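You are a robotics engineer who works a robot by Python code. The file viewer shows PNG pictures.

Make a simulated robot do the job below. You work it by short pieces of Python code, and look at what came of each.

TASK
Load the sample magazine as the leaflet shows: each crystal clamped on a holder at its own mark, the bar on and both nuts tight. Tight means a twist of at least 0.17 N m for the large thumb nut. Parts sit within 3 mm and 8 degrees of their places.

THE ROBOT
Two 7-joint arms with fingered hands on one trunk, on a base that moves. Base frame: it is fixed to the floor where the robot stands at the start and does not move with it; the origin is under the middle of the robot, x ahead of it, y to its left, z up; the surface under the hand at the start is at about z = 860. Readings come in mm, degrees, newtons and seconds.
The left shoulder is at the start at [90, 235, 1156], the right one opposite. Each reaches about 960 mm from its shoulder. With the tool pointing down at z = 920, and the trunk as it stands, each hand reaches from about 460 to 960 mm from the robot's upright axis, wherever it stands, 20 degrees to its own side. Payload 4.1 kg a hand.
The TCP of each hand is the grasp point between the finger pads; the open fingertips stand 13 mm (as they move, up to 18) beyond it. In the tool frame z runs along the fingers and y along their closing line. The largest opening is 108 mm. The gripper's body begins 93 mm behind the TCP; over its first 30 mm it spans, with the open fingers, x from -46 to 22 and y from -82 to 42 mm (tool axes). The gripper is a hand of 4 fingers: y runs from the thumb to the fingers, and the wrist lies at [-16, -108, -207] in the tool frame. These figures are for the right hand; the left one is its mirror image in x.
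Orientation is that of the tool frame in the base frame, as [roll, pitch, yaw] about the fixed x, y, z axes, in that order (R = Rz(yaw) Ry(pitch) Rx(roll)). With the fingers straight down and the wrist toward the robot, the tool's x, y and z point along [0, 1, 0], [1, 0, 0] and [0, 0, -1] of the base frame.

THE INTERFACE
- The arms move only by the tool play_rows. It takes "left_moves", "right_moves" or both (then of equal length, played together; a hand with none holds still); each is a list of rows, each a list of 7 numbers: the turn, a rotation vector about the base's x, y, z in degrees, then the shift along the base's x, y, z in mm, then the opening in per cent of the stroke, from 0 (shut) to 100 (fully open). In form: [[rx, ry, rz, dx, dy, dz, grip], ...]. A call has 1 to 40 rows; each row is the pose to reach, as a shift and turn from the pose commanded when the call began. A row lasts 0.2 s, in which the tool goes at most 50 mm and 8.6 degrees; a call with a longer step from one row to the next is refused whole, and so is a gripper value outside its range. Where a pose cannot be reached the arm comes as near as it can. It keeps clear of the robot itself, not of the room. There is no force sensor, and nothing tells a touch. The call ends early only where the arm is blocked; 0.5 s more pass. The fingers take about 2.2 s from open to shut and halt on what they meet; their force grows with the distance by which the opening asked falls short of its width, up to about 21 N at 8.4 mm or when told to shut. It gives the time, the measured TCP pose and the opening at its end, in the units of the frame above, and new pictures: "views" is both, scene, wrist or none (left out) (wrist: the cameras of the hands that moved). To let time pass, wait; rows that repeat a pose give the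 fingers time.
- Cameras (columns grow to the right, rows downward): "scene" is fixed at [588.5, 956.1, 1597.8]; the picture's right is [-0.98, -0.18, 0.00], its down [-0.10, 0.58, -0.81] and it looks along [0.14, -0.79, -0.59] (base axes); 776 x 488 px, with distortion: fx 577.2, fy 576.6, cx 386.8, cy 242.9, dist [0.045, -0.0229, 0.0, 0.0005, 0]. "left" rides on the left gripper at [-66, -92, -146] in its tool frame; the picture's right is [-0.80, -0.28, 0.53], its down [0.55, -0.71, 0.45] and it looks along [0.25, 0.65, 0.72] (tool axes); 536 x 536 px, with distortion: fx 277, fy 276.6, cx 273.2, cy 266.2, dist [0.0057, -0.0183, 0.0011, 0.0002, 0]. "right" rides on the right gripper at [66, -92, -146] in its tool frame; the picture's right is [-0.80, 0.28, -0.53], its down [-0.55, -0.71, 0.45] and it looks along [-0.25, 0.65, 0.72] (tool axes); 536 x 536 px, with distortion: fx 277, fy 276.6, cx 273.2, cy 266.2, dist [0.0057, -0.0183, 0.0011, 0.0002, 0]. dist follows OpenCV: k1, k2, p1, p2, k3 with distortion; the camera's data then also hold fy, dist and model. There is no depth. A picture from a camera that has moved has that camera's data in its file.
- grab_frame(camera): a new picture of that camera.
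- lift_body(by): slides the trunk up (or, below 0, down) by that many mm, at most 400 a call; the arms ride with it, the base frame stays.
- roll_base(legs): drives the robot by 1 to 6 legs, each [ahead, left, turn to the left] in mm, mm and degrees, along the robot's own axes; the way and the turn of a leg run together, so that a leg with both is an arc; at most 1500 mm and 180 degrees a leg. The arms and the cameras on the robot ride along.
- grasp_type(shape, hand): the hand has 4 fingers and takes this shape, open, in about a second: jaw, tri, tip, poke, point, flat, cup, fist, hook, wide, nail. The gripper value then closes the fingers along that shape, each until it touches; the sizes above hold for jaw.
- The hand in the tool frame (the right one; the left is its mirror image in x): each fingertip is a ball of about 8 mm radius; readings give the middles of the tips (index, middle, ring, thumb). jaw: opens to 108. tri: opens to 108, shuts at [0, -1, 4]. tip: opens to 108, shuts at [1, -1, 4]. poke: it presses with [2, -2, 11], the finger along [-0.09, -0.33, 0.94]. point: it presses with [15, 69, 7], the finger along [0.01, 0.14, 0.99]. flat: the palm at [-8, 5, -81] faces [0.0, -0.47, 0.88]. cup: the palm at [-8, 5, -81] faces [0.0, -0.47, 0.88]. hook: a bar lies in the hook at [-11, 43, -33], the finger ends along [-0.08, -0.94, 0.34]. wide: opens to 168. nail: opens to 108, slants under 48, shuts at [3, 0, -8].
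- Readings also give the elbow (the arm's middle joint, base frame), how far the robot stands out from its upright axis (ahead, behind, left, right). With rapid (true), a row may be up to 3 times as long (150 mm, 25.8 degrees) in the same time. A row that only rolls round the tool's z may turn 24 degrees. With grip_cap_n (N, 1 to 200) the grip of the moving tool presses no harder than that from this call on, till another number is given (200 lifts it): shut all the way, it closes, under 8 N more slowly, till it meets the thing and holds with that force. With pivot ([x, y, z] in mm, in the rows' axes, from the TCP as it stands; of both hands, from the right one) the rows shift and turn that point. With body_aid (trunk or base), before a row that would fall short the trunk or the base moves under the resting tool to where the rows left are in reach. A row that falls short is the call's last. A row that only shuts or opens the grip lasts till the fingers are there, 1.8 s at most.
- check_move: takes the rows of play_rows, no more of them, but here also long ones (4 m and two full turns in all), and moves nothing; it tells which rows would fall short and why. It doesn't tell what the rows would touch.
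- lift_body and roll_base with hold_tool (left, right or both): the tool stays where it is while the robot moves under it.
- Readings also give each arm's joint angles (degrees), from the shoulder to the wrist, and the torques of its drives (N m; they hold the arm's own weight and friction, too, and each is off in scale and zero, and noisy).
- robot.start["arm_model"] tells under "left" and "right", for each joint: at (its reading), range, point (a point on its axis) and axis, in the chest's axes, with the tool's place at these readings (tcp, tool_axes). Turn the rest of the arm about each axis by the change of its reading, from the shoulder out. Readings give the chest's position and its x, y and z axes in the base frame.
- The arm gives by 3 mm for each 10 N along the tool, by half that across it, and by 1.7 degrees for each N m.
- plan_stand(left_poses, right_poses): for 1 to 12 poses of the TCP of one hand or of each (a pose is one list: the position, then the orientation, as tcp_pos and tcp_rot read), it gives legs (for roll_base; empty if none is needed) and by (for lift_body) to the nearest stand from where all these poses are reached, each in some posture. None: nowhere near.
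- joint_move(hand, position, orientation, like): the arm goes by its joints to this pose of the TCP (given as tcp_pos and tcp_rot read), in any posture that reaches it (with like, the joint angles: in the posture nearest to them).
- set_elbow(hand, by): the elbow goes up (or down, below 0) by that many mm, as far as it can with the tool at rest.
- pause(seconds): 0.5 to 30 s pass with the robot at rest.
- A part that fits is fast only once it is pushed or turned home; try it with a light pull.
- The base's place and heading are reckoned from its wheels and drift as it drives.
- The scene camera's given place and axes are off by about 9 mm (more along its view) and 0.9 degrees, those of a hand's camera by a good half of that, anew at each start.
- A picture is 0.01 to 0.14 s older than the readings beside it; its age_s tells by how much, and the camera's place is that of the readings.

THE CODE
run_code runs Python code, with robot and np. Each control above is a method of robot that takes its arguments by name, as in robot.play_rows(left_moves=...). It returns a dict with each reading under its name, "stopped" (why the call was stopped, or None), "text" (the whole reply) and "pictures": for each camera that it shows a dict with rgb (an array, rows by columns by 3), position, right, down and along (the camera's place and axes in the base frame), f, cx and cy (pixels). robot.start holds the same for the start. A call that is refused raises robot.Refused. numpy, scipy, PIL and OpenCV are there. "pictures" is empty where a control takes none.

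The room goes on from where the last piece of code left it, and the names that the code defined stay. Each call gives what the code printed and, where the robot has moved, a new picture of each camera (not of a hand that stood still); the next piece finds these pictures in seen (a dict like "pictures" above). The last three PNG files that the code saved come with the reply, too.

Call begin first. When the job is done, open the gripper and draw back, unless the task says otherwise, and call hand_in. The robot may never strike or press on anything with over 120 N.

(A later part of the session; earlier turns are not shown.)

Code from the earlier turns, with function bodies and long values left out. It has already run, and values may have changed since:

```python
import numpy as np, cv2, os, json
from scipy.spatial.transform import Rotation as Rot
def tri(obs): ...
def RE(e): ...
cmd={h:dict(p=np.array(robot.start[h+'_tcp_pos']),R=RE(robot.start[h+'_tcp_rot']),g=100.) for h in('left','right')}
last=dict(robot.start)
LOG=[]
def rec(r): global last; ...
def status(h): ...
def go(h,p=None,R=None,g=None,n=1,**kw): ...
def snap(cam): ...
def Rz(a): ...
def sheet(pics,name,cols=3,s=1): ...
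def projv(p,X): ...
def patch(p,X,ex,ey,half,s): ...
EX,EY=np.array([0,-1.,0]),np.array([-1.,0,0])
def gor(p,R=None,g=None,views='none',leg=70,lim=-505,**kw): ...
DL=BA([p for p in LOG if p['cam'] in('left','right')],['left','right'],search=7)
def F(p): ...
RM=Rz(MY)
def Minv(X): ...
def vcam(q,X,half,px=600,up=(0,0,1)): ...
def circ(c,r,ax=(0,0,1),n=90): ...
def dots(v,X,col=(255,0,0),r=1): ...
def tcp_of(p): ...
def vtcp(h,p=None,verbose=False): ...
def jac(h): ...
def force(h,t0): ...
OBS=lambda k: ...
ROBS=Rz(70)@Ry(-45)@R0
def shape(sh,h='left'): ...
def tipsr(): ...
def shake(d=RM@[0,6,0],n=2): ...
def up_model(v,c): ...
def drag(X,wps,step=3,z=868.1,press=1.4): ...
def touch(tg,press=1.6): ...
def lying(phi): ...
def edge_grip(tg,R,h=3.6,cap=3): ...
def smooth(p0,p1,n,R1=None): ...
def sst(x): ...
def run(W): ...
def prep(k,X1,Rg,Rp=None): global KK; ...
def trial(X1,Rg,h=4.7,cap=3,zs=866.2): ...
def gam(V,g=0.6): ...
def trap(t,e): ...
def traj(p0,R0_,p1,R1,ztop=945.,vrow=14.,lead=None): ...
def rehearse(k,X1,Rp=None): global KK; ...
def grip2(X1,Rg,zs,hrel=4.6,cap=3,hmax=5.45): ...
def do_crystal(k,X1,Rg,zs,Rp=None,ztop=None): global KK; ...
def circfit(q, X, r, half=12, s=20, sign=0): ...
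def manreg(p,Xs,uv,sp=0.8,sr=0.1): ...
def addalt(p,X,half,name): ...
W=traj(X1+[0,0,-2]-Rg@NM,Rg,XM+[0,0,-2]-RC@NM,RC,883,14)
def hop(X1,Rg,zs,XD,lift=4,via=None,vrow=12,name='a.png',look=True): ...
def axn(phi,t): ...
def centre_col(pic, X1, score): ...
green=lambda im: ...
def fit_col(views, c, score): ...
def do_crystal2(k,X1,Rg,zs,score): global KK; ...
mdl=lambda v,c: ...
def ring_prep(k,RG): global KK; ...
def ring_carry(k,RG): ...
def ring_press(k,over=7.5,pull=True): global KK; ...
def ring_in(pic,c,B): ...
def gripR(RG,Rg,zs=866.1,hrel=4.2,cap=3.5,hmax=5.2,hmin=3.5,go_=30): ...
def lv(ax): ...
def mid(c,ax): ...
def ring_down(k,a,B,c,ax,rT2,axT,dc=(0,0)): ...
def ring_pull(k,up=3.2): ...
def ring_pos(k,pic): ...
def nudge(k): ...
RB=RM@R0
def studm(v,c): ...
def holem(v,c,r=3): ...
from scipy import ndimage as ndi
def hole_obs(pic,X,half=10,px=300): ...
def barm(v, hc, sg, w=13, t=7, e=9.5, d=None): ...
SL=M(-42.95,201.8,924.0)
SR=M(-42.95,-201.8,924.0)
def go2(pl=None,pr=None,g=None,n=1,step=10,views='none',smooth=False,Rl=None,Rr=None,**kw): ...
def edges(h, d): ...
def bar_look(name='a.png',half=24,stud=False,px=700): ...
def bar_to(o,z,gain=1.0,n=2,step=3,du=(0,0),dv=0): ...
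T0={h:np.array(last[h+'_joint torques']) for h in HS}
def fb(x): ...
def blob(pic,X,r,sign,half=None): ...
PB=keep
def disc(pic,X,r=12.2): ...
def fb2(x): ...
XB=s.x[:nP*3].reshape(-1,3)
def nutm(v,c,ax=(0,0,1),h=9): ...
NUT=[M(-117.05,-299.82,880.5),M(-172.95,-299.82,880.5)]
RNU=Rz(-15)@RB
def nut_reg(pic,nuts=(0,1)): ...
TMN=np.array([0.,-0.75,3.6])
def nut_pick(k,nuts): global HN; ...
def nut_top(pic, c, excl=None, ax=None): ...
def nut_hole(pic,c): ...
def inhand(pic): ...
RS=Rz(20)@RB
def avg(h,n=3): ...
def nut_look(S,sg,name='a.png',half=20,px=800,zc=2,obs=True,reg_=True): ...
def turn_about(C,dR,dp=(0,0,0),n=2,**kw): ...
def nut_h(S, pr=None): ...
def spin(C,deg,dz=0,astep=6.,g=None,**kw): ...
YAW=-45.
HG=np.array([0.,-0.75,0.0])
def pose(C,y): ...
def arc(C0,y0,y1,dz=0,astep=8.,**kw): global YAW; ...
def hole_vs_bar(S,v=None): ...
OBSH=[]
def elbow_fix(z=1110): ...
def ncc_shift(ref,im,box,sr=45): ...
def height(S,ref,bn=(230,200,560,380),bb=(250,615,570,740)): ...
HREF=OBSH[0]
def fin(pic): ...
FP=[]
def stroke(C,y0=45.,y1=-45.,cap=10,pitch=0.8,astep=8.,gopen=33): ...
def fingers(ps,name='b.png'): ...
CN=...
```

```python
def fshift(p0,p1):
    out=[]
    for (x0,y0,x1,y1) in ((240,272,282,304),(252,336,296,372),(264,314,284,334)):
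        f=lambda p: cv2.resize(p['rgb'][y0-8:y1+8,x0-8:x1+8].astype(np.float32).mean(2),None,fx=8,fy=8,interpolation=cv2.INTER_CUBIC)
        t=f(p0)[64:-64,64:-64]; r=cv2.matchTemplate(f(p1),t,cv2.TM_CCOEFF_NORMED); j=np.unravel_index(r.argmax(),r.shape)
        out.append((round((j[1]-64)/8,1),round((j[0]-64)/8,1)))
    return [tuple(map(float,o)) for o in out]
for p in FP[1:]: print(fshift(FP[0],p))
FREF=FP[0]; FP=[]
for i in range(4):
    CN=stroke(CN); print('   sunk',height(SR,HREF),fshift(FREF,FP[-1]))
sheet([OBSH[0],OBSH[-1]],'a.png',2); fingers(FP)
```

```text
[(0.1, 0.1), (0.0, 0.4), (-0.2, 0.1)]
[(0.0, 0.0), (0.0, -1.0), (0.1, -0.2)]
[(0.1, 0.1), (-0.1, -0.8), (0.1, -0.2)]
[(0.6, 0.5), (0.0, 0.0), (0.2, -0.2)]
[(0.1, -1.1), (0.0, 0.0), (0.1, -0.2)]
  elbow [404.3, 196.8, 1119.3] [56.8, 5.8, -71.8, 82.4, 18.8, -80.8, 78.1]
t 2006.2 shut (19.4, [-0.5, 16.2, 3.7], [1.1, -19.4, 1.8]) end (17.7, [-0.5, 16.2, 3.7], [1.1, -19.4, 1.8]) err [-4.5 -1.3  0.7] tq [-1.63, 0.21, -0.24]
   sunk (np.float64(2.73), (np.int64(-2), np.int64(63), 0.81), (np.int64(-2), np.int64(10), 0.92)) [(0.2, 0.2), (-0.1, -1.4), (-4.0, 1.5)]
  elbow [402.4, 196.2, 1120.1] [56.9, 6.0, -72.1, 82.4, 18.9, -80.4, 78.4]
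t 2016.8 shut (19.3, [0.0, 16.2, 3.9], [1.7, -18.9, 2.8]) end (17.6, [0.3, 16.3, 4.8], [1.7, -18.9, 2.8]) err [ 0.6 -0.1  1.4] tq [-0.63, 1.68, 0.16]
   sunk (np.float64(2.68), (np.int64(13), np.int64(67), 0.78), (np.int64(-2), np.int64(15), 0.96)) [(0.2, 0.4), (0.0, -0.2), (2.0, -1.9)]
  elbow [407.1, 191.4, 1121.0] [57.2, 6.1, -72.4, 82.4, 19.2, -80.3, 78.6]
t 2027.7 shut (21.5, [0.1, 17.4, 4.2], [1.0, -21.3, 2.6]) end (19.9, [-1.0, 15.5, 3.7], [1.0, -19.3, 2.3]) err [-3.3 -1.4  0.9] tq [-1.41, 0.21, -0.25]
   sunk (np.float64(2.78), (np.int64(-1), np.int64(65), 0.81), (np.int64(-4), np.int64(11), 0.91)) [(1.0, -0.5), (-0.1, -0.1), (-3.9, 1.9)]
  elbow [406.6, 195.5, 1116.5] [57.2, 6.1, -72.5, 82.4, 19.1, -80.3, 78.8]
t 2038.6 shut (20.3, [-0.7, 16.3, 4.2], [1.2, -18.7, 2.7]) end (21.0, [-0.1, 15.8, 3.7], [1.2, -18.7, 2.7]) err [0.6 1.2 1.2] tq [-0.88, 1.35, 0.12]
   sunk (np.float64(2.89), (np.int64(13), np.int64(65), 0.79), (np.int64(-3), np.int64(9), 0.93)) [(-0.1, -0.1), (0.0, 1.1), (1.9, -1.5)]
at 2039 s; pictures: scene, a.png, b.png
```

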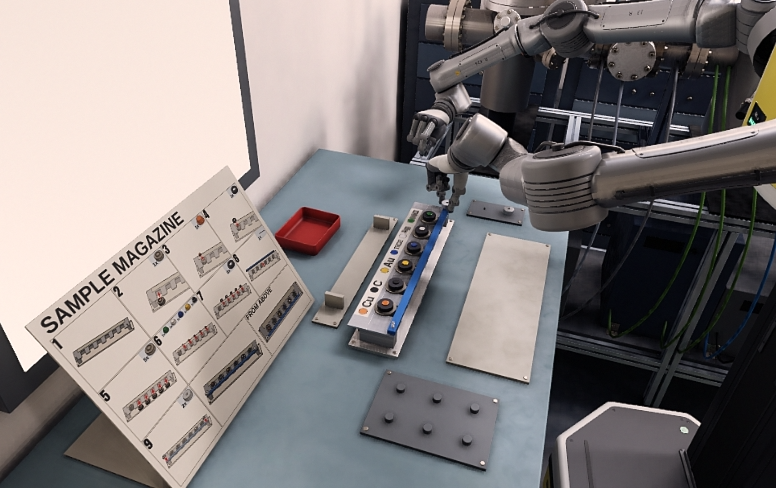

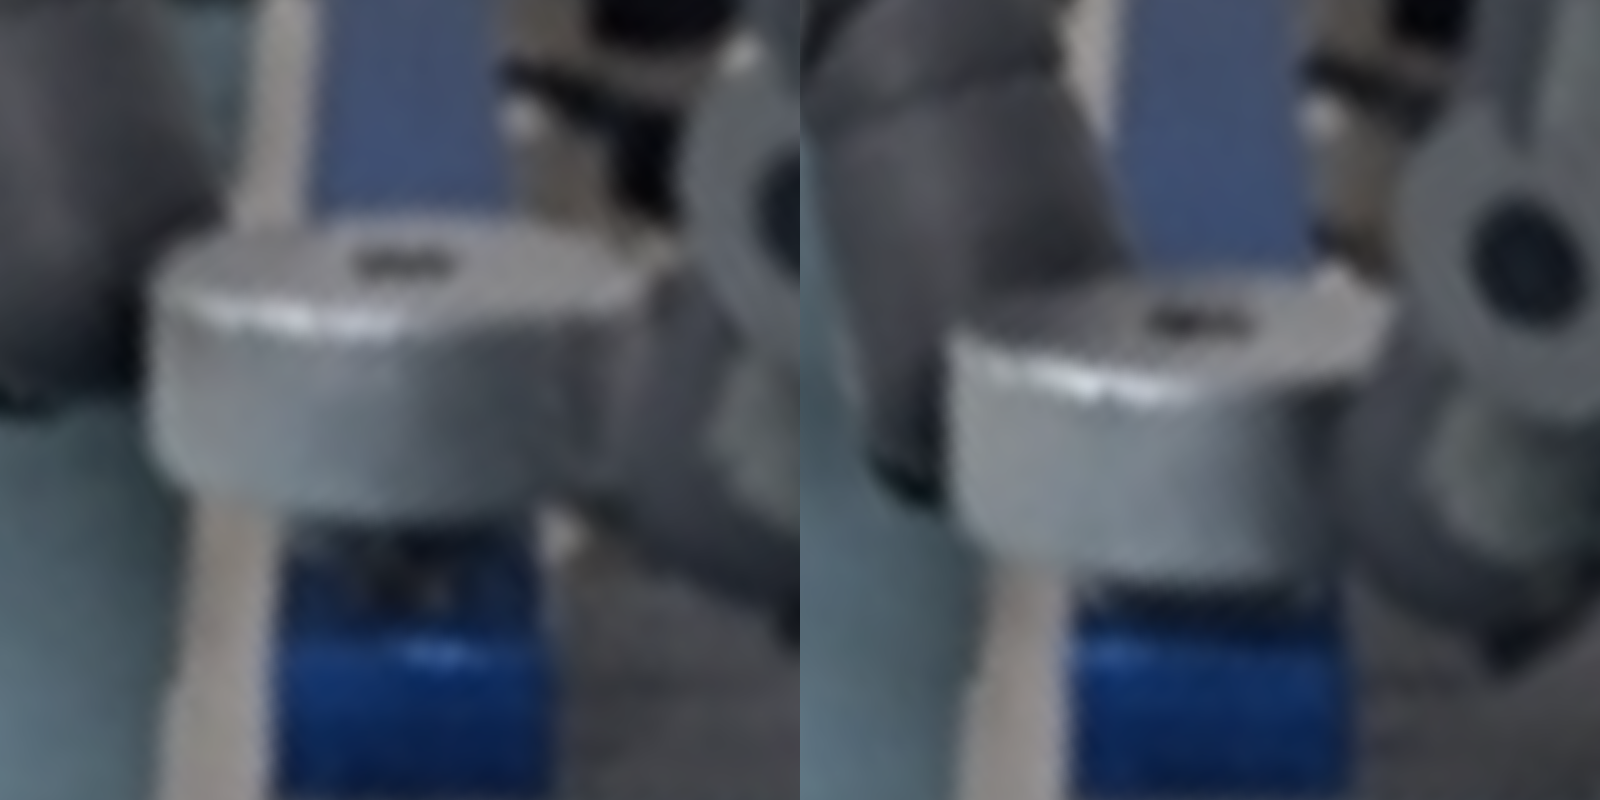

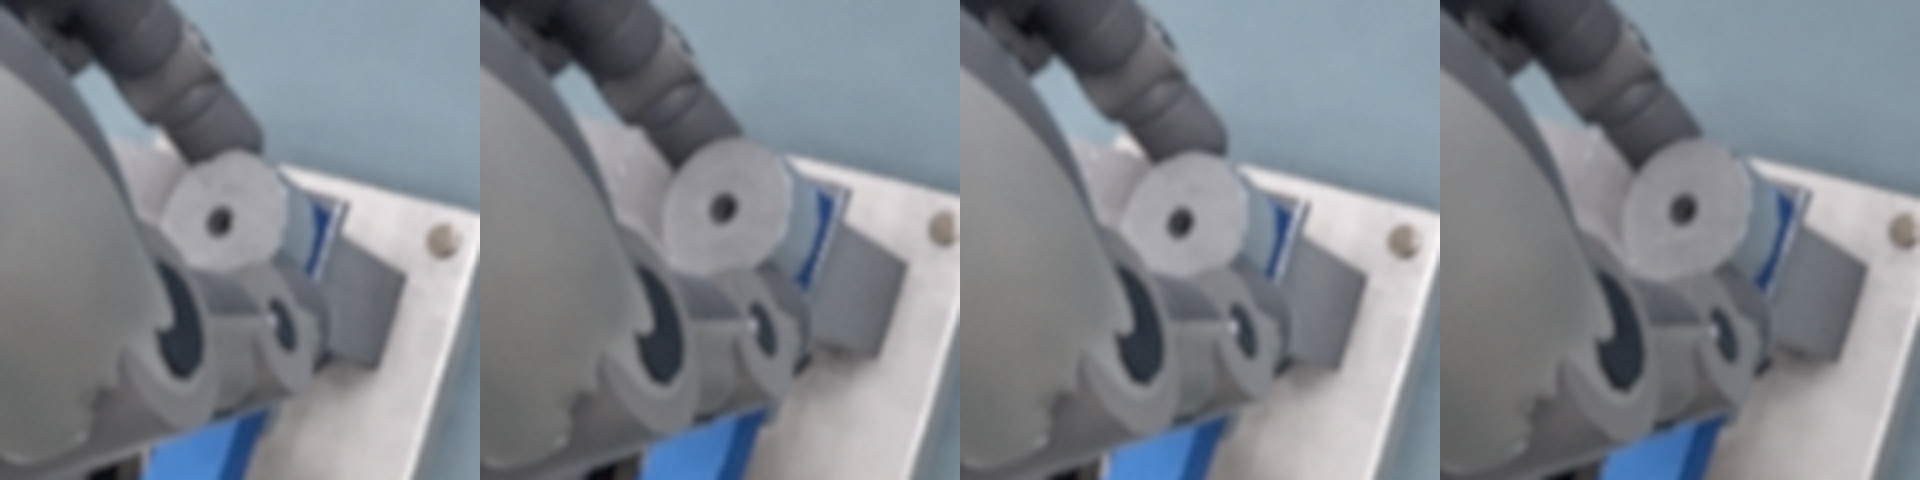

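```python
def wrench(dt):
    J=jac('left'); w=1/np.array([1,.8,.6,.6,.12,.12,.06])
    return np.linalg.lstsq(J*w[:,None],-dt*w,rcond=None)[0]
def twist_run(C,ys,grip,cap=200):
    go('left',g=33,n=2,quiet=True); arc(C,YAW,ys[0]+8); arc(C,YAW,ys[0],astep=4)
    if grip: go('left',g=0,quiet=True,grip_cap_n=cap); rec(robot.pause(seconds=0.5))
    out=[]
    for y in ys[1:]:
        arc(C,YAW,y,astep=4)
        er=Rot.from_matrix(RE(last['left_tcp_rot'])@cmd['left']['R'].T).as_rotvec(degrees=True)
        out.append(dict(y=y,tq=np.array(last['left_joint torques']),J=jac('left'),er=er,ep=np.array(last['left_tcp_pos'])-cmd['left']['p'],q=last['left_joint angles'],tips=tipsr()))
    return out
def compare(A,Bs):
    for a_,b_ in zip(A,Bs):
        w=1/np.array([1,.8,.6,.6,.12,.12,.06]); W=np.linalg.lstsq(a_['J']*w[:,None],-(a_['tq']-b_['tq'])*w,rcond=None)[0]
        print(a_['y'],'F',np.round(W[:3],1),'M',np.round(W[3:],2),'yaw lag',round(a_['er'][2]-b_['er'][2],2),'dp',np.round(a_['ep']-b_['ep'],1),a_['tips'])
CN=np.r_[CN[:2],CN[2]+0.9]; print(CN-SR)
go('left',g=33,n=2,quiet=True); arc(CN,YAW,0); elbow_fix()
ys=[20,10,0,-10,-20]
B0=twist_run(CN,ys,False); A1=twist_run(CN,ys,True); FP=[snap('left')]; 
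go('left',g=33,n=2,quiet=True); arc(CN,YAW,0); elbow_fix()
B1=twist_run(CN,ys,False)
compare(A1,B0); print(); compare(B1,B0); fingers(FP)
```

```text
[0.82 0.03 0.59]
  elbow [397.3, 193.0, 1105.2] [55.4, 5.0, -70.2, 82.0, 16.9, -81.2, 76.3]
  elbow [395.7, 188.7, 1110.2] [55.8, 5.2, -70.3, 81.9, 17.7, -81.0, 76.8]
10 F [-4.  -0.5 -3.9] M [ 0.16 -0.72  0.19] yaw lag 0.3 dp [-0.7 -2.1 -0.8] (16.8, [-2.3, 15.4, 4.0], [1.3, -18.4, 3.4])
0 F [-7.3  1.8 -0.9] M [-0.38 -0.97  0.05] yaw lag 0.1 dp [-0.7 -2.6 -0.7] (16.5, [-2.3, 15.4, 4.0], [1.3, -18.4, 3.4])
-10 F [-7.   3.4  0.7] M [-0.68 -0.56  0.  ] yaw lag 0.3 dp [-0.9 -2.6 -1.1] (16.5, [-2.3, 15.4, 4.0], [1.3, -18.4, 3.4])
-20 F [-8.4  3.1  2.4] M [-0.46 -0.6   0.2 ] yaw lag 0.5 dp [-0.6 -3.2 -0.4] (16.5, [-2.3, 15.4, 4.0], [1.3, -18.4, 3.4])

10 F [-0.6 -1.7 -1. ] M [ 0.31 -0.29  0.18] yaw lag 0.3 dp [-1.7 -1.1  0.2] (36.7, [0.1, 25.4, 4.6], [2.1, -27.5, 3.2])
0 F [ 0.1 -1.6 -2.5] M [ 0.1  -0.36  0.21] yaw lag -0.1 dp [ 0.1  0.1 -0.3] (36.7, [0.1, 25.4, 4.6], [2.1, -27.5, 3.2])
-10 F [-0.7  0.6  0.1] M [-0.18 -0.09  0.01] yaw lag -0.1 dp [-0.2 -0.2 -0.4] (36.7, [0.1, 25.4, 4.6], [2.1, -27.5, 3.2])
-20 F [-1.6  0.7  0.5] M [-0.16 -0.03 -0.1 ] yaw lag 0.1 dp [ 0.4 -1.  -1. ] (36.7, [0.1, 25.4, 4.6], [2.1, -27.5, 3.2])
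at 2073 s; pictures: scene, left, b.png
```

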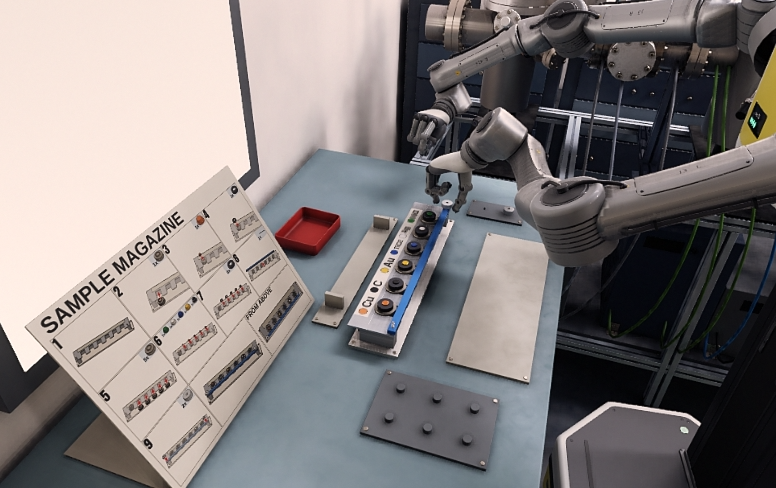

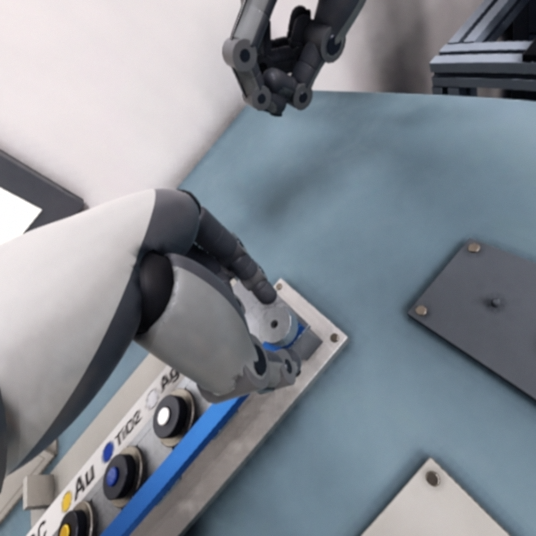

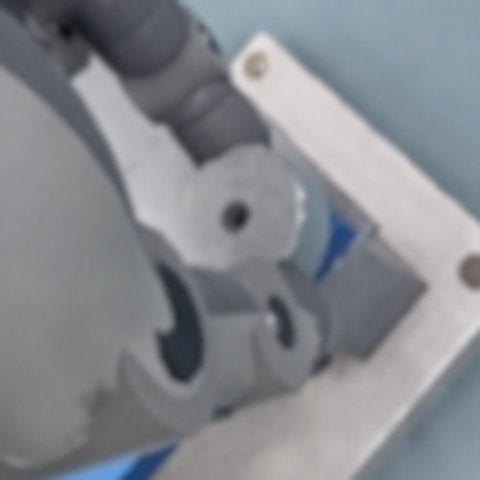

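```python
arc(CN,YAW,0); elbow_fix()
go('left',*pose(CN+[0.0,-0.6,-1.5],0),n=2,quiet=True); go('left',cmd['left']['p']+[0,0,0.5],n=2,quiet=True)
t0=np.array(last['left_joint torques']); a0,B,pic=vtcp('left'); print(RM.T@(a0+B@HG-SR))
go('left',g=0,quiet=True,grip_cap_n=200); rec(robot.pause(seconds=0.5))
a,B,pic=vtcp('left'); print('shut',np.round(a-a0,2),np.round(force('left',t0),1),tipsr())
pc=cmd['left']['p'].copy(); V=[nut_h(SR)]
for dz in (2,4,6,8,10,12):
    go('left',pc+[0,0,dz],n=1,quiet=True); f=force('left',t0); a,B,pic=vtcp('left'); print(dz,np.round(a-a0,2),np.round(f,1),tipsr())
    if a[2]-a0[2]>3.2: break
V.append(nut_h(SR))
go('left',pc+[0,0,2.5],n=2,quiet=True); go('left',g=33,n=2,quiet=True); go('left',*pose(CN,0),n=2,quiet=True)
sheet(V,'a.png',2)
```

```text
[ 1.21 -0.03 -0.47]
shut [ 0.37 -0.09 -0.49] [ 0.9 -0.4  0. ] (17.2, [-2.5, 14.7, 4.0], [0.9, -19.7, 3.0])
2 [0.09 0.06 1.03] [-0.3 -0.5 -4.4] (17.0, [-2.5, 14.7, 4.0], [0.9, -19.7, 3.0])
4 [ 0.33 -0.12  1.5 ] [ 0.5 -0.2 -9.4] (17.0, [-2.8, 13.7, 3.4], [0.9, -19.7, 3.0])
6 [ 0.12 -0.31  2.04] [  0.1  -1.7 -11.9] (16.1, [-1.1, 14.9, 5.2], [0.9, -19.7, 3.0])
8 [ 0.07 -0.13  3.31] [ -0.1  -2.2 -13.6] (15.8, [-1.1, 14.9, 5.2], [0.9, -19.7, 3.0])
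at 2083 s; pictures: scene, left, a.png
```

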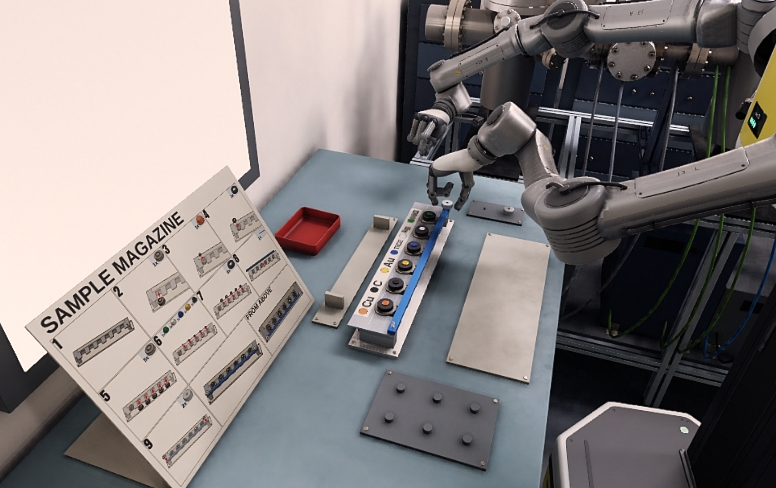

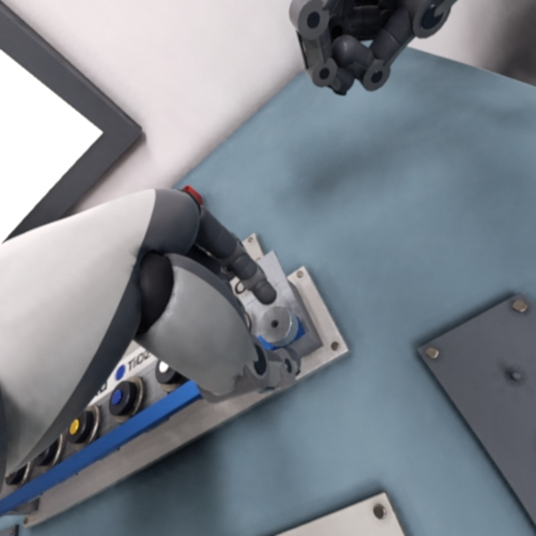

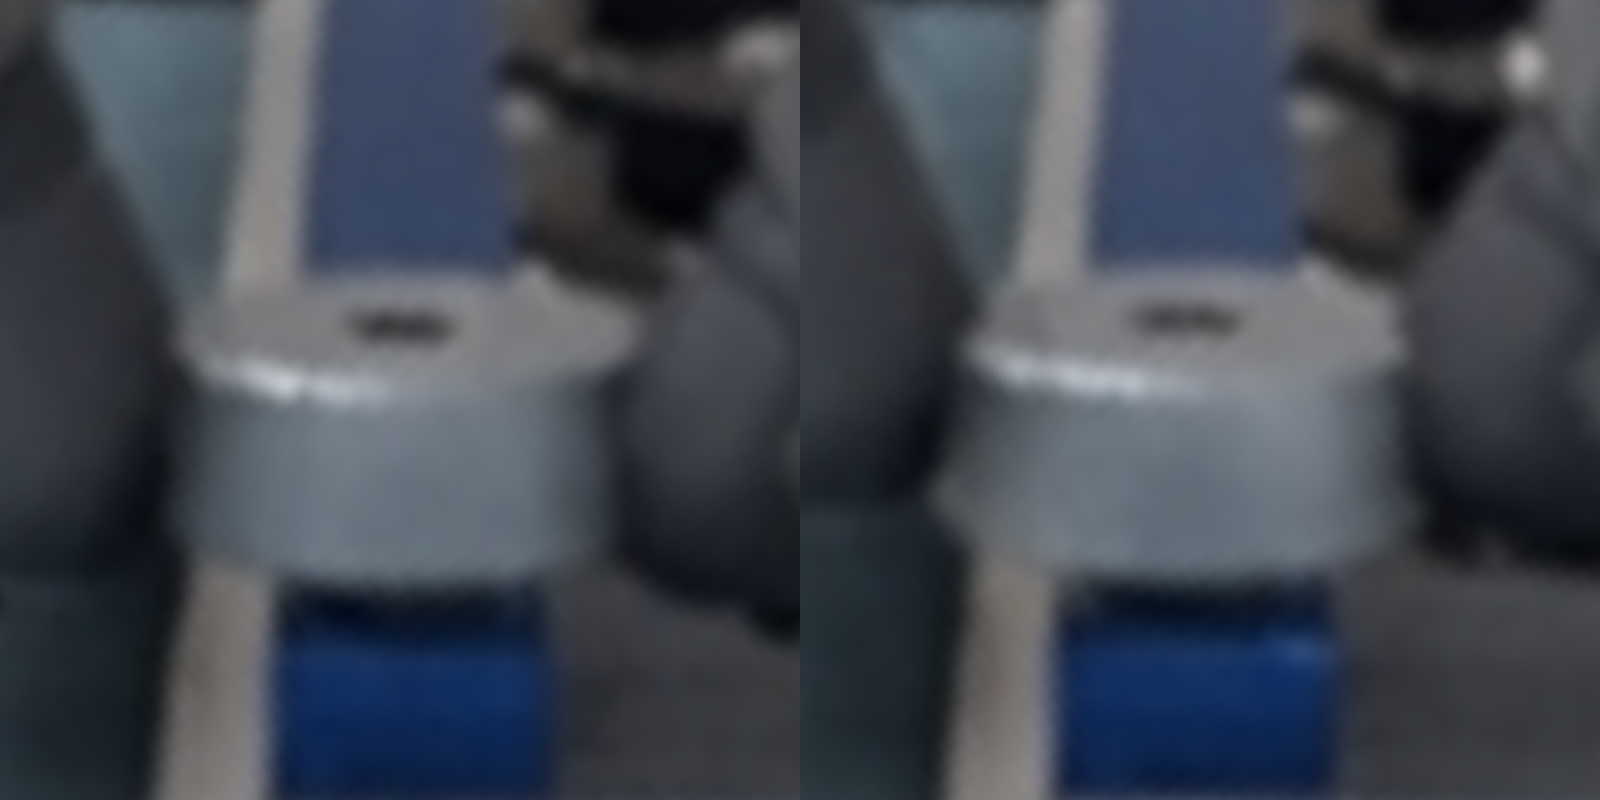

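```python
def reshape(sh,C,hg,g=33):
    global HG
    go('left',cmd['left']['p']+[0,0,42],step=10,quiet=True); shape(sh); go('left',g=g,n=2,quiet=True); rec(robot.pause(seconds=0.5)); HG=np.array(hg,float)
    p,R=pose(C,YAW); go('left',p+[0,0,14],R,step=10,quiet=True); print(last['left_fingertips']); go('left',p,R,step=5,quiet=True)
def pull(C,steps=(2,4,6,8,10,12,14,16),lim=3.2):
    go('left',*pose(C+[0,0,-1.5],YAW),n=2,quiet=True); go('left',cmd['left']['p']+[0,0,0.5],n=2,quiet=True)
    t0=np.array(last['left_joint torques']); a0,B,pic=vtcp('left'); print(RM.T@(a0+B@HG-STUDC))
    go('left',g=0,quiet=True,grip_cap_n=200); rec(robot.pause(seconds=0.5))
    a,B,pic=vtcp('left'); print('shut',np.round(a-a0,2),np.round(force('left',t0),1),last['left_opening'],last['left_fingertips'])
    pc=cmd['left']['p'].copy(); V=[vcam(F(snap('right')),STUDC,30,800)]
    for dz in steps:
        go('left',pc+[0,0,dz],n=1,quiet=True); f=force('left',t0); a,B,pic=vtcp('left'); print(dz,np.round(a-a0,2),np.round(f,1),last['left_opening'],last['left_fingertips'])
        if a[2]-a0[2]>lim: break
    V.append(vcam(F(snap('right')),STUDC,30,800))
    go('left',pc+[0,0,2.5],n=2,quiet=True); go('left',g=33,n=2,quiet=True); go('left',*pose(C,YAW),n=2,quiet=True)
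    sheet(V,'a.png',2)
STUDC=SR; CN=CN+[-0.6,-0.4,0]
reshape('tri',CN,(0.3,0.8,0))
pull(CN)
```

```text
[[-8.9, 25.5, 3.5], [9.3, 25.3, 4.3], [26.6, -7.0, -59.7], [1.7, -26.1, 2.3]]
[ 0.12  0.19 -0.21]
shut [-0.1  -0.1  -0.24] [-2.5  0.8 -1.6] 16.6 [[-10.6, 15.1, 4.0], [9.2, 15.8, 3.1], [27.1, -6.1, -69.1], [0.3, -17.2, 3.3]]
2 [ 0.27  0.08 -0.04] [-2.4  0.6 -4.9] 16.2 [[-8.5, 15.6, 4.4], [9.2, 15.8, 3.1], [27.4, -4.4, -70.8], [0.3, -17.2, 3.3]]
4 [-0.45 -0.31  0.86] [-0.9  0.3 -9.1] 15.3 [[-8.5, 15.6, 4.4], [10.2, 16.0, 3.6], [27.4, -4.4, -70.8], [0.3, -17.2, 3.3]]
6 [-0.14 -0.48  1.43] [ -0.8  -0.4 -13.7] 15.2 [[-8.5, 15.6, 4.4], [9.6, 14.9, 3.7], [27.4, -4.4, -70.8], [0.3, -17.2, 3.3]]
8 [-0.46 -0.5   2.33] [  0.5  -0.4 -17.6] 14.8 [[-9.0, 14.6, 4.9], [10.4, 15.6, 3.9], [27.4, -4.4, -70.8], [0.3, -17.2, 3.3]]
10 [-0.02 -0.67  3.6 ] [ -0.6  -0.5 -19. ] 13.9 [[-9.0, 14.6, 4.9], [10.4, 15.6, 3.9], [27.4, -4.4, -70.8], [0.3, -17.2, 3.3]]
at 2100 s; pictures: scene, a.png
```

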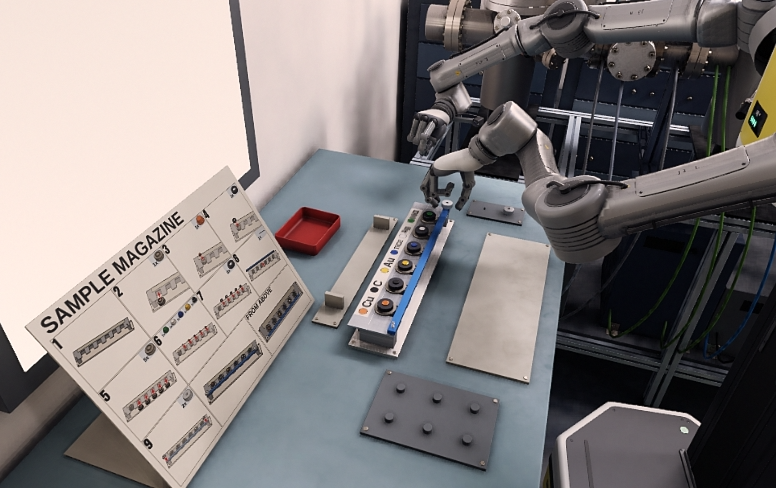

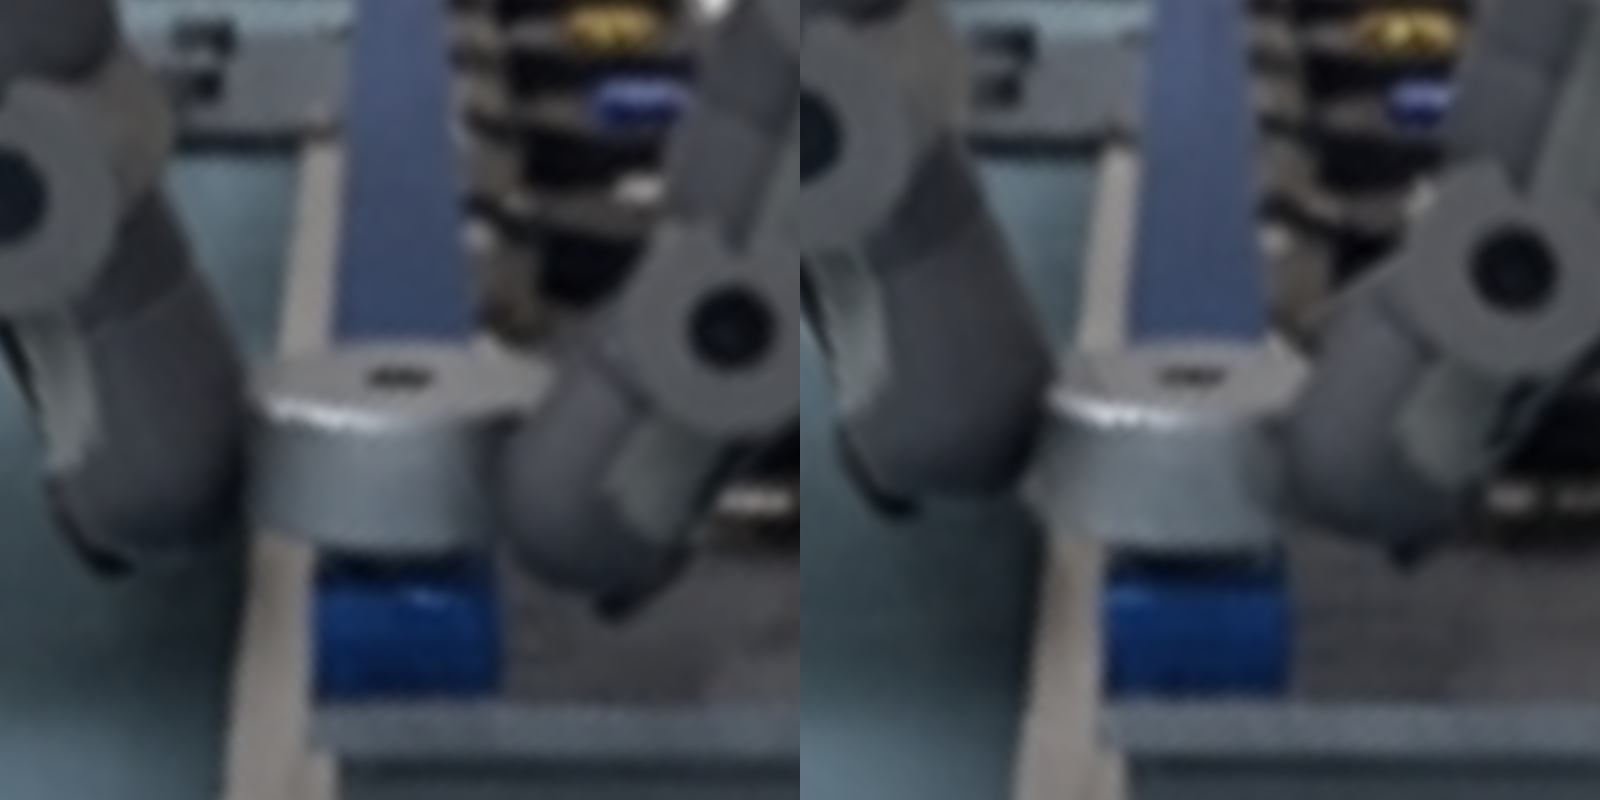

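```python
def tight_run(C,y0,ys,grip):
    go('left',g=33,n=2,quiet=True)
    if last['left_elbow'][2]>1140: arc(C,YAW,0); rec(robot.set_elbow(hand='left',by=float(1108-last['left_elbow'][2])))
    arc(C,YAW,y0)
    if grip: go('left',g=0,quiet=True,grip_cap_n=200); rec(robot.pause(seconds=0.5))
    out=[]
    for y in ys:
        arc(C,YAW,y,astep=8); pic=snap('left')
        er=Rot.from_matrix(RE(last['left_tcp_rot'])@cmd['left']['R'].T).as_rotvec(degrees=True)
        out.append(dict(y=y,tq=np.array(last['left_joint torques']),J=jac('left'),er=er,ep=np.array(last['left_tcp_pos'])-cmd['left']['p'],q=last['left_joint angles'],tips=(last['left_opening'],),pic=pic))
    return out
CT=CN+[0,0,0.2]
RUNS=[]
for grip in (False,True,True,False,True,True,False):
    RUNS.append((grip,tight_run(CT,15,[-10,-35],grip)))
go('left',g=33,n=2,quiet=True)
for grip,A in RUNS[1:]:
    print('grip' if grip else 'open'); compare(A,RUNS[0][1])
fingers([A[-1]['pic'] for g_,A in RUNS])
```

```text
grip
-10 F [ 1.6 -4.1  0.1] M [0.44 0.33 0.42] yaw lag 0.5 dp [-1.8  0.   0.6] (13.0,)
-35 F [12.  -5.3 -0.8] M [ 1.08  1.49 -0.02] yaw lag 0.3 dp [ 0.6  0.2 -1.6] (12.8,)
grip
-10 F [0.2 0.3 0.2] M [0.15 0.45 0.18] yaw lag 0.3 dp [-1.7 -0.4 -0.7] (15.9,)
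-35 F [ 4.4  1.9 -0.7] M [ 0.11  0.9  -0.19] yaw lag 0.6 dp [1.  1.8 0.1] (15.7,)
open
-10 F [ 7.  -4.3 -1.8] M [0.98 1.04 0.22] yaw lag -0.1 dp [ 0.   1.  -0.7] (37.0,)
-35 F [ 7.1 -3.6 -0. ] M [ 0.67  1.32 -0.31] yaw lag 0.1 dp [ 1.8  0.5 -2. ] (37.0,)
grip
-10 F [10.8 -1.5 -4.6] M [0.9  1.23 0.32] yaw lag 0.4 dp [-0.1  1.1 -1.1] (13.0,)
-35 F [19.3 -0.9 -6.7] M [ 0.86  2.19 -0.53] yaw lag 0.7 dp [ 3.9  3.4 -1.9] (12.3,)
grip
-10 F [14.8 -3.  -5.4] M [1.37 1.79 0.41] yaw lag 0.3 dp [-0.3  1.6 -1.1] (15.8,)
-35 F [21.4 -3.5 -5.2] M [ 1.24  2.5  -0.39] yaw lag 0.5 dp [ 3.2  2.7 -1.5] (15.5,)
open
-10 F [ 6.9 -2.3 -2.3] M [0.39 0.85 0.06] yaw lag -0.0 dp [-0.4  1.4 -1.1] (35.7,)
-35 F [11.  -6.1 -1.9] M [ 1.08  1.7  -0.32] yaw lag 0.1 dp [-0.5  0.9 -0.9] (35.7,)
at 2155 s; pictures: scene, left, b.png
```

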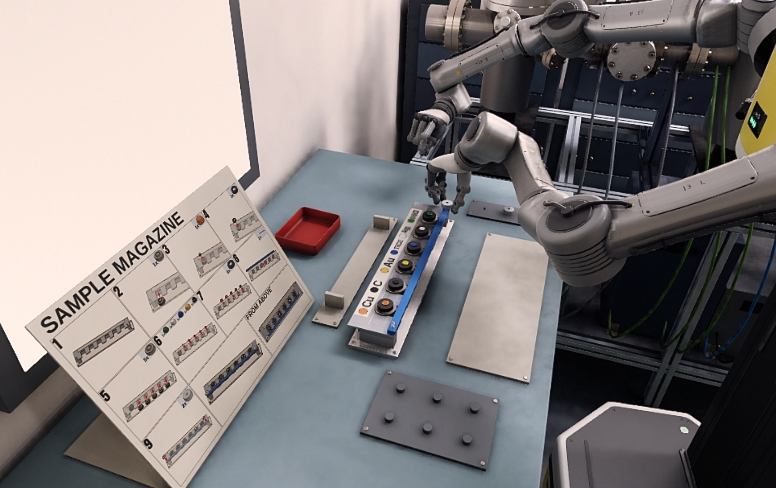

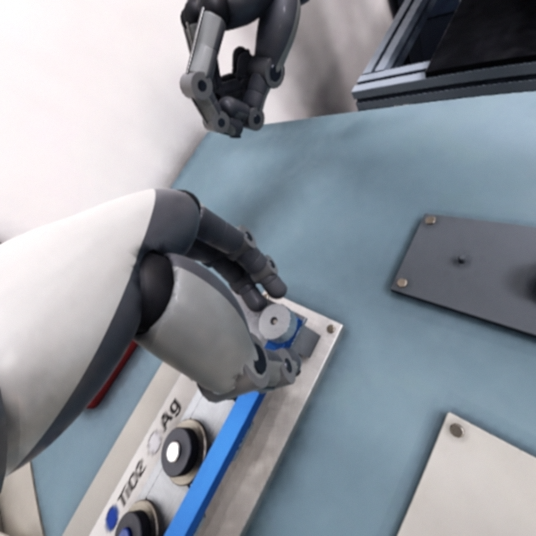

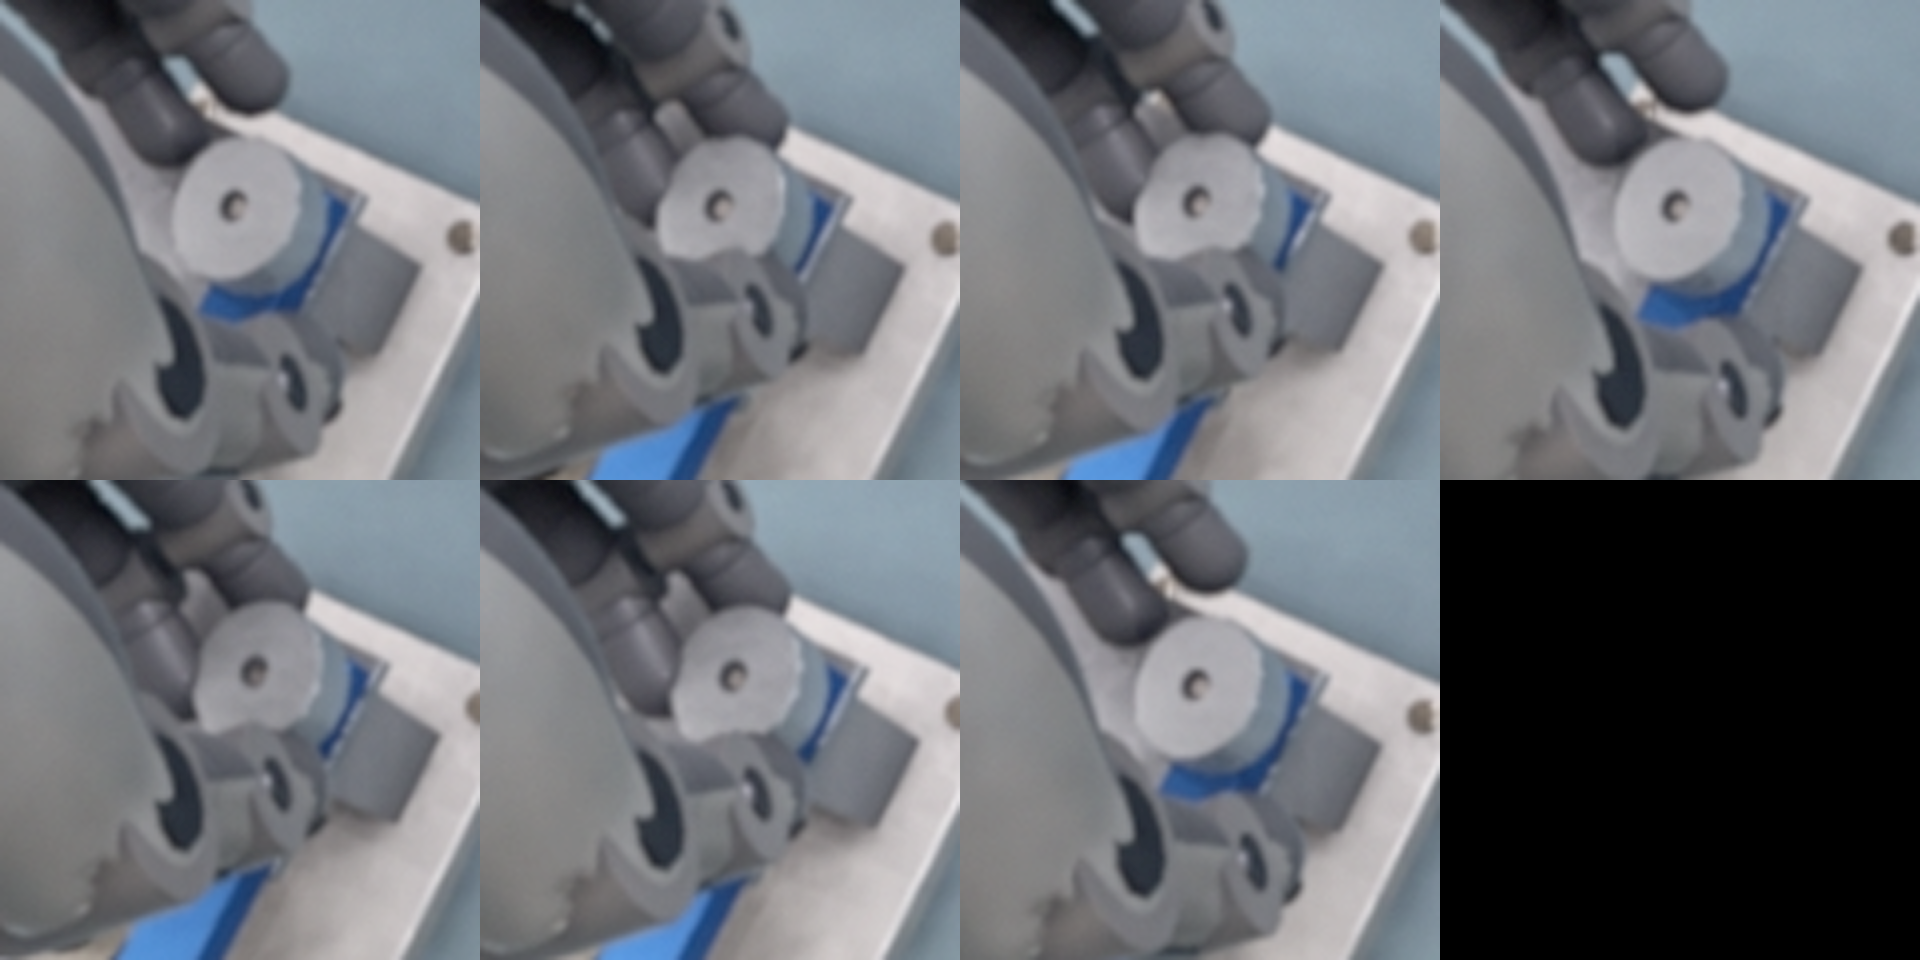

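```python
arc(CT,YAW,-15); go('left',cmd['left']['p']+[0,0,45],step=10,quiet=True); shape('tip'); go('left',g=31,n=2,quiet=True,grip_cap_n=6)
gor(OBS(5)+[35,-50,15],ROBS,step=20)
tg=NUT[1]-[0,0,3.8]-RNU@TMN
run(traj(cmd['left']['p'],cmd['left']['R'],tg+[1,0.5,24],RNU,968,22)); status('left'); print(last['left_elbow'])
pic=snap('left'); a,B=nut_reg(pic,(1,)); print(a-tg,tipsr())
v=nutm(vcam(F(pic),NUT[1],35,700),NUT[1],h=10)
for i in (0,3): dots(v,circ(a+B@np.array(last['left_fingertips'][i]),6.7,v['along'],24),(255,255,0))
sheet([v],'a.png',1)
```

```text
right t 2161.5 p [ 737.4 -287.7  990.3] err [-0.35 -0.95  0.3 ] rerr [0.2  0.25 0.2 ] open 0.1 q [70.5, 46.6, -111.9, 31.1, -143.4, -77.7, -118.1]
  elbow [413.3, -428.4, 1263.0] [776.0, 289.0, 310.0, 555.0]
left t 2165.0 p [ 489.7 -236.3  904.8] err [-0.23  0.58  0.5 ] rerr [ 0.3   0.2  -0.05] open 33.8 q [51.1, -1.1, -79.9, 91.6, 12.6, -84.4, 76.6]
[365.3, 159.7, 1079.2]
manreg [-1.68 -0.73 -0.67  0.02 -0.04  0.05] [-0.09  0.1   0.02 -0.04  0.02 -0.04  0.02 -0.04]
[ 0.92  1.26 25.96] (33.8, [-0.2, 23.9, 4.0], [2.3, -25.6, 3.6])
at 2165 s; pictures: scene, right, left, a.png
```

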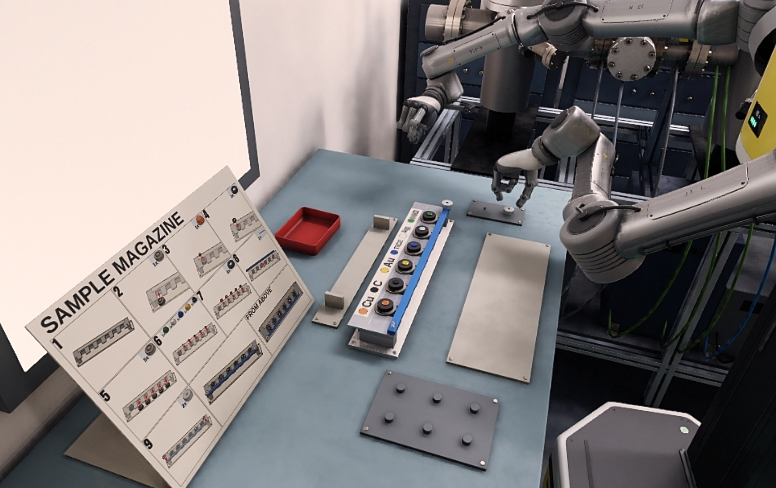

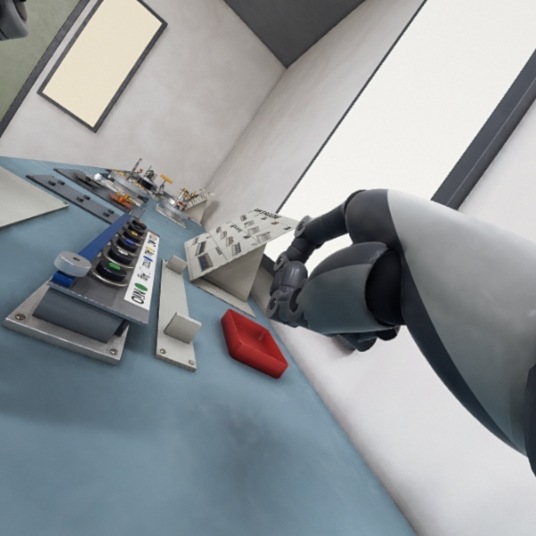

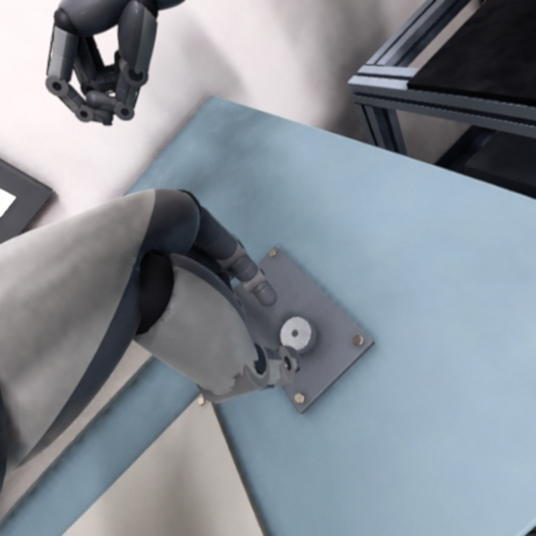

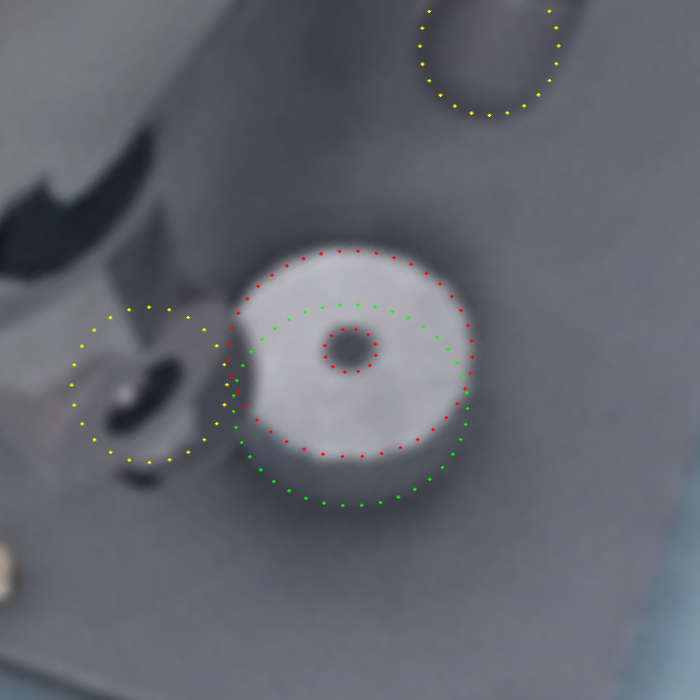

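```python
def screw_px(pic,X):
    q=F(pic); uv=projv(q,np.array(X)[None])[0]
    if not(10<uv[0]<526 and 10<uv[1]<526): return None
    im,ok=patch(q,np.array(X),EX,EY,8,8); n=im.shape[0]; c=n//2; yy,xx=np.mgrid[:n,:n]
    f=cv2.GaussianBlur(im.astype(np.float32),(0,0),2); g=f[...,0]-f[...,2]; d=np.hypot(yy-c,xx-c)/8
    lo=np.median(g[(d>5)&(d<6)]); hi=np.percentile(g[d<3.5],70)
    if hi-lo<10: return None
    m=ndi.binary_fill_holes((g>(hi+lo)/2)&(d<5.5)); rr=np.sqrt(m.sum()/np.pi)/8
    if not 2.6<rr<4.0: return None
    cy,cx=ndi.center_of_mass(m); return projv(q,(np.array(X)+(cx-c)/8*EX+(cy-c)/8*EY)[None])[0]
# re-triangulate the screws by colour in the well registered pictures
XS=[]
for j in range(4):
    ob=[]
    for p in PB+LOG[1160:1165]:
        if p['cam']=='scene' or p['id'] not in DL: continue
        u_=screw_px(p,XB[j])
        if u_ is not None: ob.append((F(p),*u_))
    X,e=tri(ob) if len(ob)>2 else (XB[j],[0]); print(j,len(ob),np.round(Minv(X),2),round(float(np.sqrt(np.mean(np.array(e)**2))),2)); XS.append(X)
def nut_reg(pic,nuts=(1,)):
    Xs=[];uv=[]
    for j in range(4):
        u_=screw_px(pic,XS[j])
        if u_ is not None: Xs.append(XS[j]); uv.append(u_)
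    for k in nuts:
        try: b=disc(pic,NUT[k])
        except Exception: b=None
        if b: Xs+=[NUT[k]]*2; uv+=[b[0]]*2
    if Xs: manreg(pic,Xs,uv)
    return tcp_of(pic)
a,B=nut_reg(pic); print(a-tg)
```

```text
0 15 [ -87.13 -327.57  868.16] 0.31
1 12 [ -86.93 -271.97  867.78] 0.23
2 9 [-202.98 -327.8   868.11] 0.23
3 10 [-203.05 -272.01  868.37] 0.3
manreg [-1.4  -0.34  0.02  0.08 -0.11 -0.01] [-0.08 -0.07  0.01  0.07  0.04 -0.09 -0.01  0.03 -0.01  0.03]
[ 1.29  1.33 25.3 ]
at 2165 s; pictures: none, as the robot has not moved
```

```python
a,B,pic=nut_pick(1,(1,))
h_,r_=nut_hole(pic,NUT[1]); c=nut_top(pic,NUT[1],excl=(B@np.array([.5,-.87,0]),65)); print(h_-NUT[1],r_,c[0]-NUT[1],c[1:])
HN=B.T@((c[0]+h_)/2-a); print('in hand',HN)
assert 21<last['left_opening']<27 and np.abs(HN).max()<2.5
go('left',cmd['left']['p']+[0,0,5],step=1.5,quiet=True); pic=snap('left'); inhand(pic)
v0=nutm(vcam(F(pic),tcp_of(pic)[0],25,600),tcp_of(pic)[0]+tcp_of(pic)[1]@HN,h=10)
RS=Rz(20)@RB
tg=SL+[0,0,13.2+6]-RS@HN
W=traj(cmd['left']['p'],RNU,np.array([560,20,948.]),RB,948,15,lead=5); run(W)
run(traj(cmd['left']['p'],RB,tg+[1,0.5,0],RS,948,15))
a,B,pic=vtcp('left',verbose=True); inhand(pic); print('nut-stud',RM.T@(a+B@HN-SL)); status('left'); print(last['left_elbow'])
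sheet([v0],'a.png',1)
```

```text
manreg [-1.66 -0.48  0.33  0.03 -0.01  0.03] [ 0.11 -0.01 -0.05  0.03  0.11  0.03 -0.08 -0.04 -0.08 -0.04]
manreg [-0.58  0.35 -0.34  0.04 -0.14 -0.05] [-0.17 -0.05  0.    0.19  0.13 -0.07 -0.02 -0.02 -0.02 -0.02]
near [1.18 1.01 7.18]
manreg [-0.1   1.53 -0.62 -0.05 -0.04 -0.07] [-0.05 -0.01 -0.09  0.07  0.2   0.09 -0.02 -0.07 -0.02 -0.07]
at [0.13 0.17 0.89]
manreg [-1.24 -0.7   0.55  0.01 -0.02 -0.05] [ 0.07  0.02 -0.07 -0.02  0.2   0.06 -0.08 -0.03 -0.08 -0.03]
at [ 0.2   0.02 -0.74]
manreg [-0.67  0.11 -1.16 -0.   -0.09 -0.08] [-0.07 -0.03 -0.07  0.02  0.13  0.09 -0.01 -0.05 -0.01 -0.05]
at [ 0.11 -0.25  0.25]
manreg [-0.72  0.27 -1.16  0.01 -0.09 -0.13] [-0.05 -0.09 -0.14 -0.04  0.18  0.11]
shut [-0.14 -0.11  0.19] (17.9, [-0.4, 18.1, 4.5], [-0.5, -17.3, 2.7])
[ 1.05 -0.21  0.  ] 2.49 [ 0.56 -0.09  0.  ] (np.float64(12.42), 38, 0.1)
in hand [0.33 0.14 0.19]
Traceback (most recent call last):
  File "code231", line 4, in <module>
    assert 21<last['left_opening']<27 and np.abs(HN).max()<2.5
           ^^^^^^^^^^^^^^^^^^^^^^^^^^^^^^^^^^^^^^^^^^^^^^^^^^^
AssertionError
at 2171 s; pictures: scene, left
```

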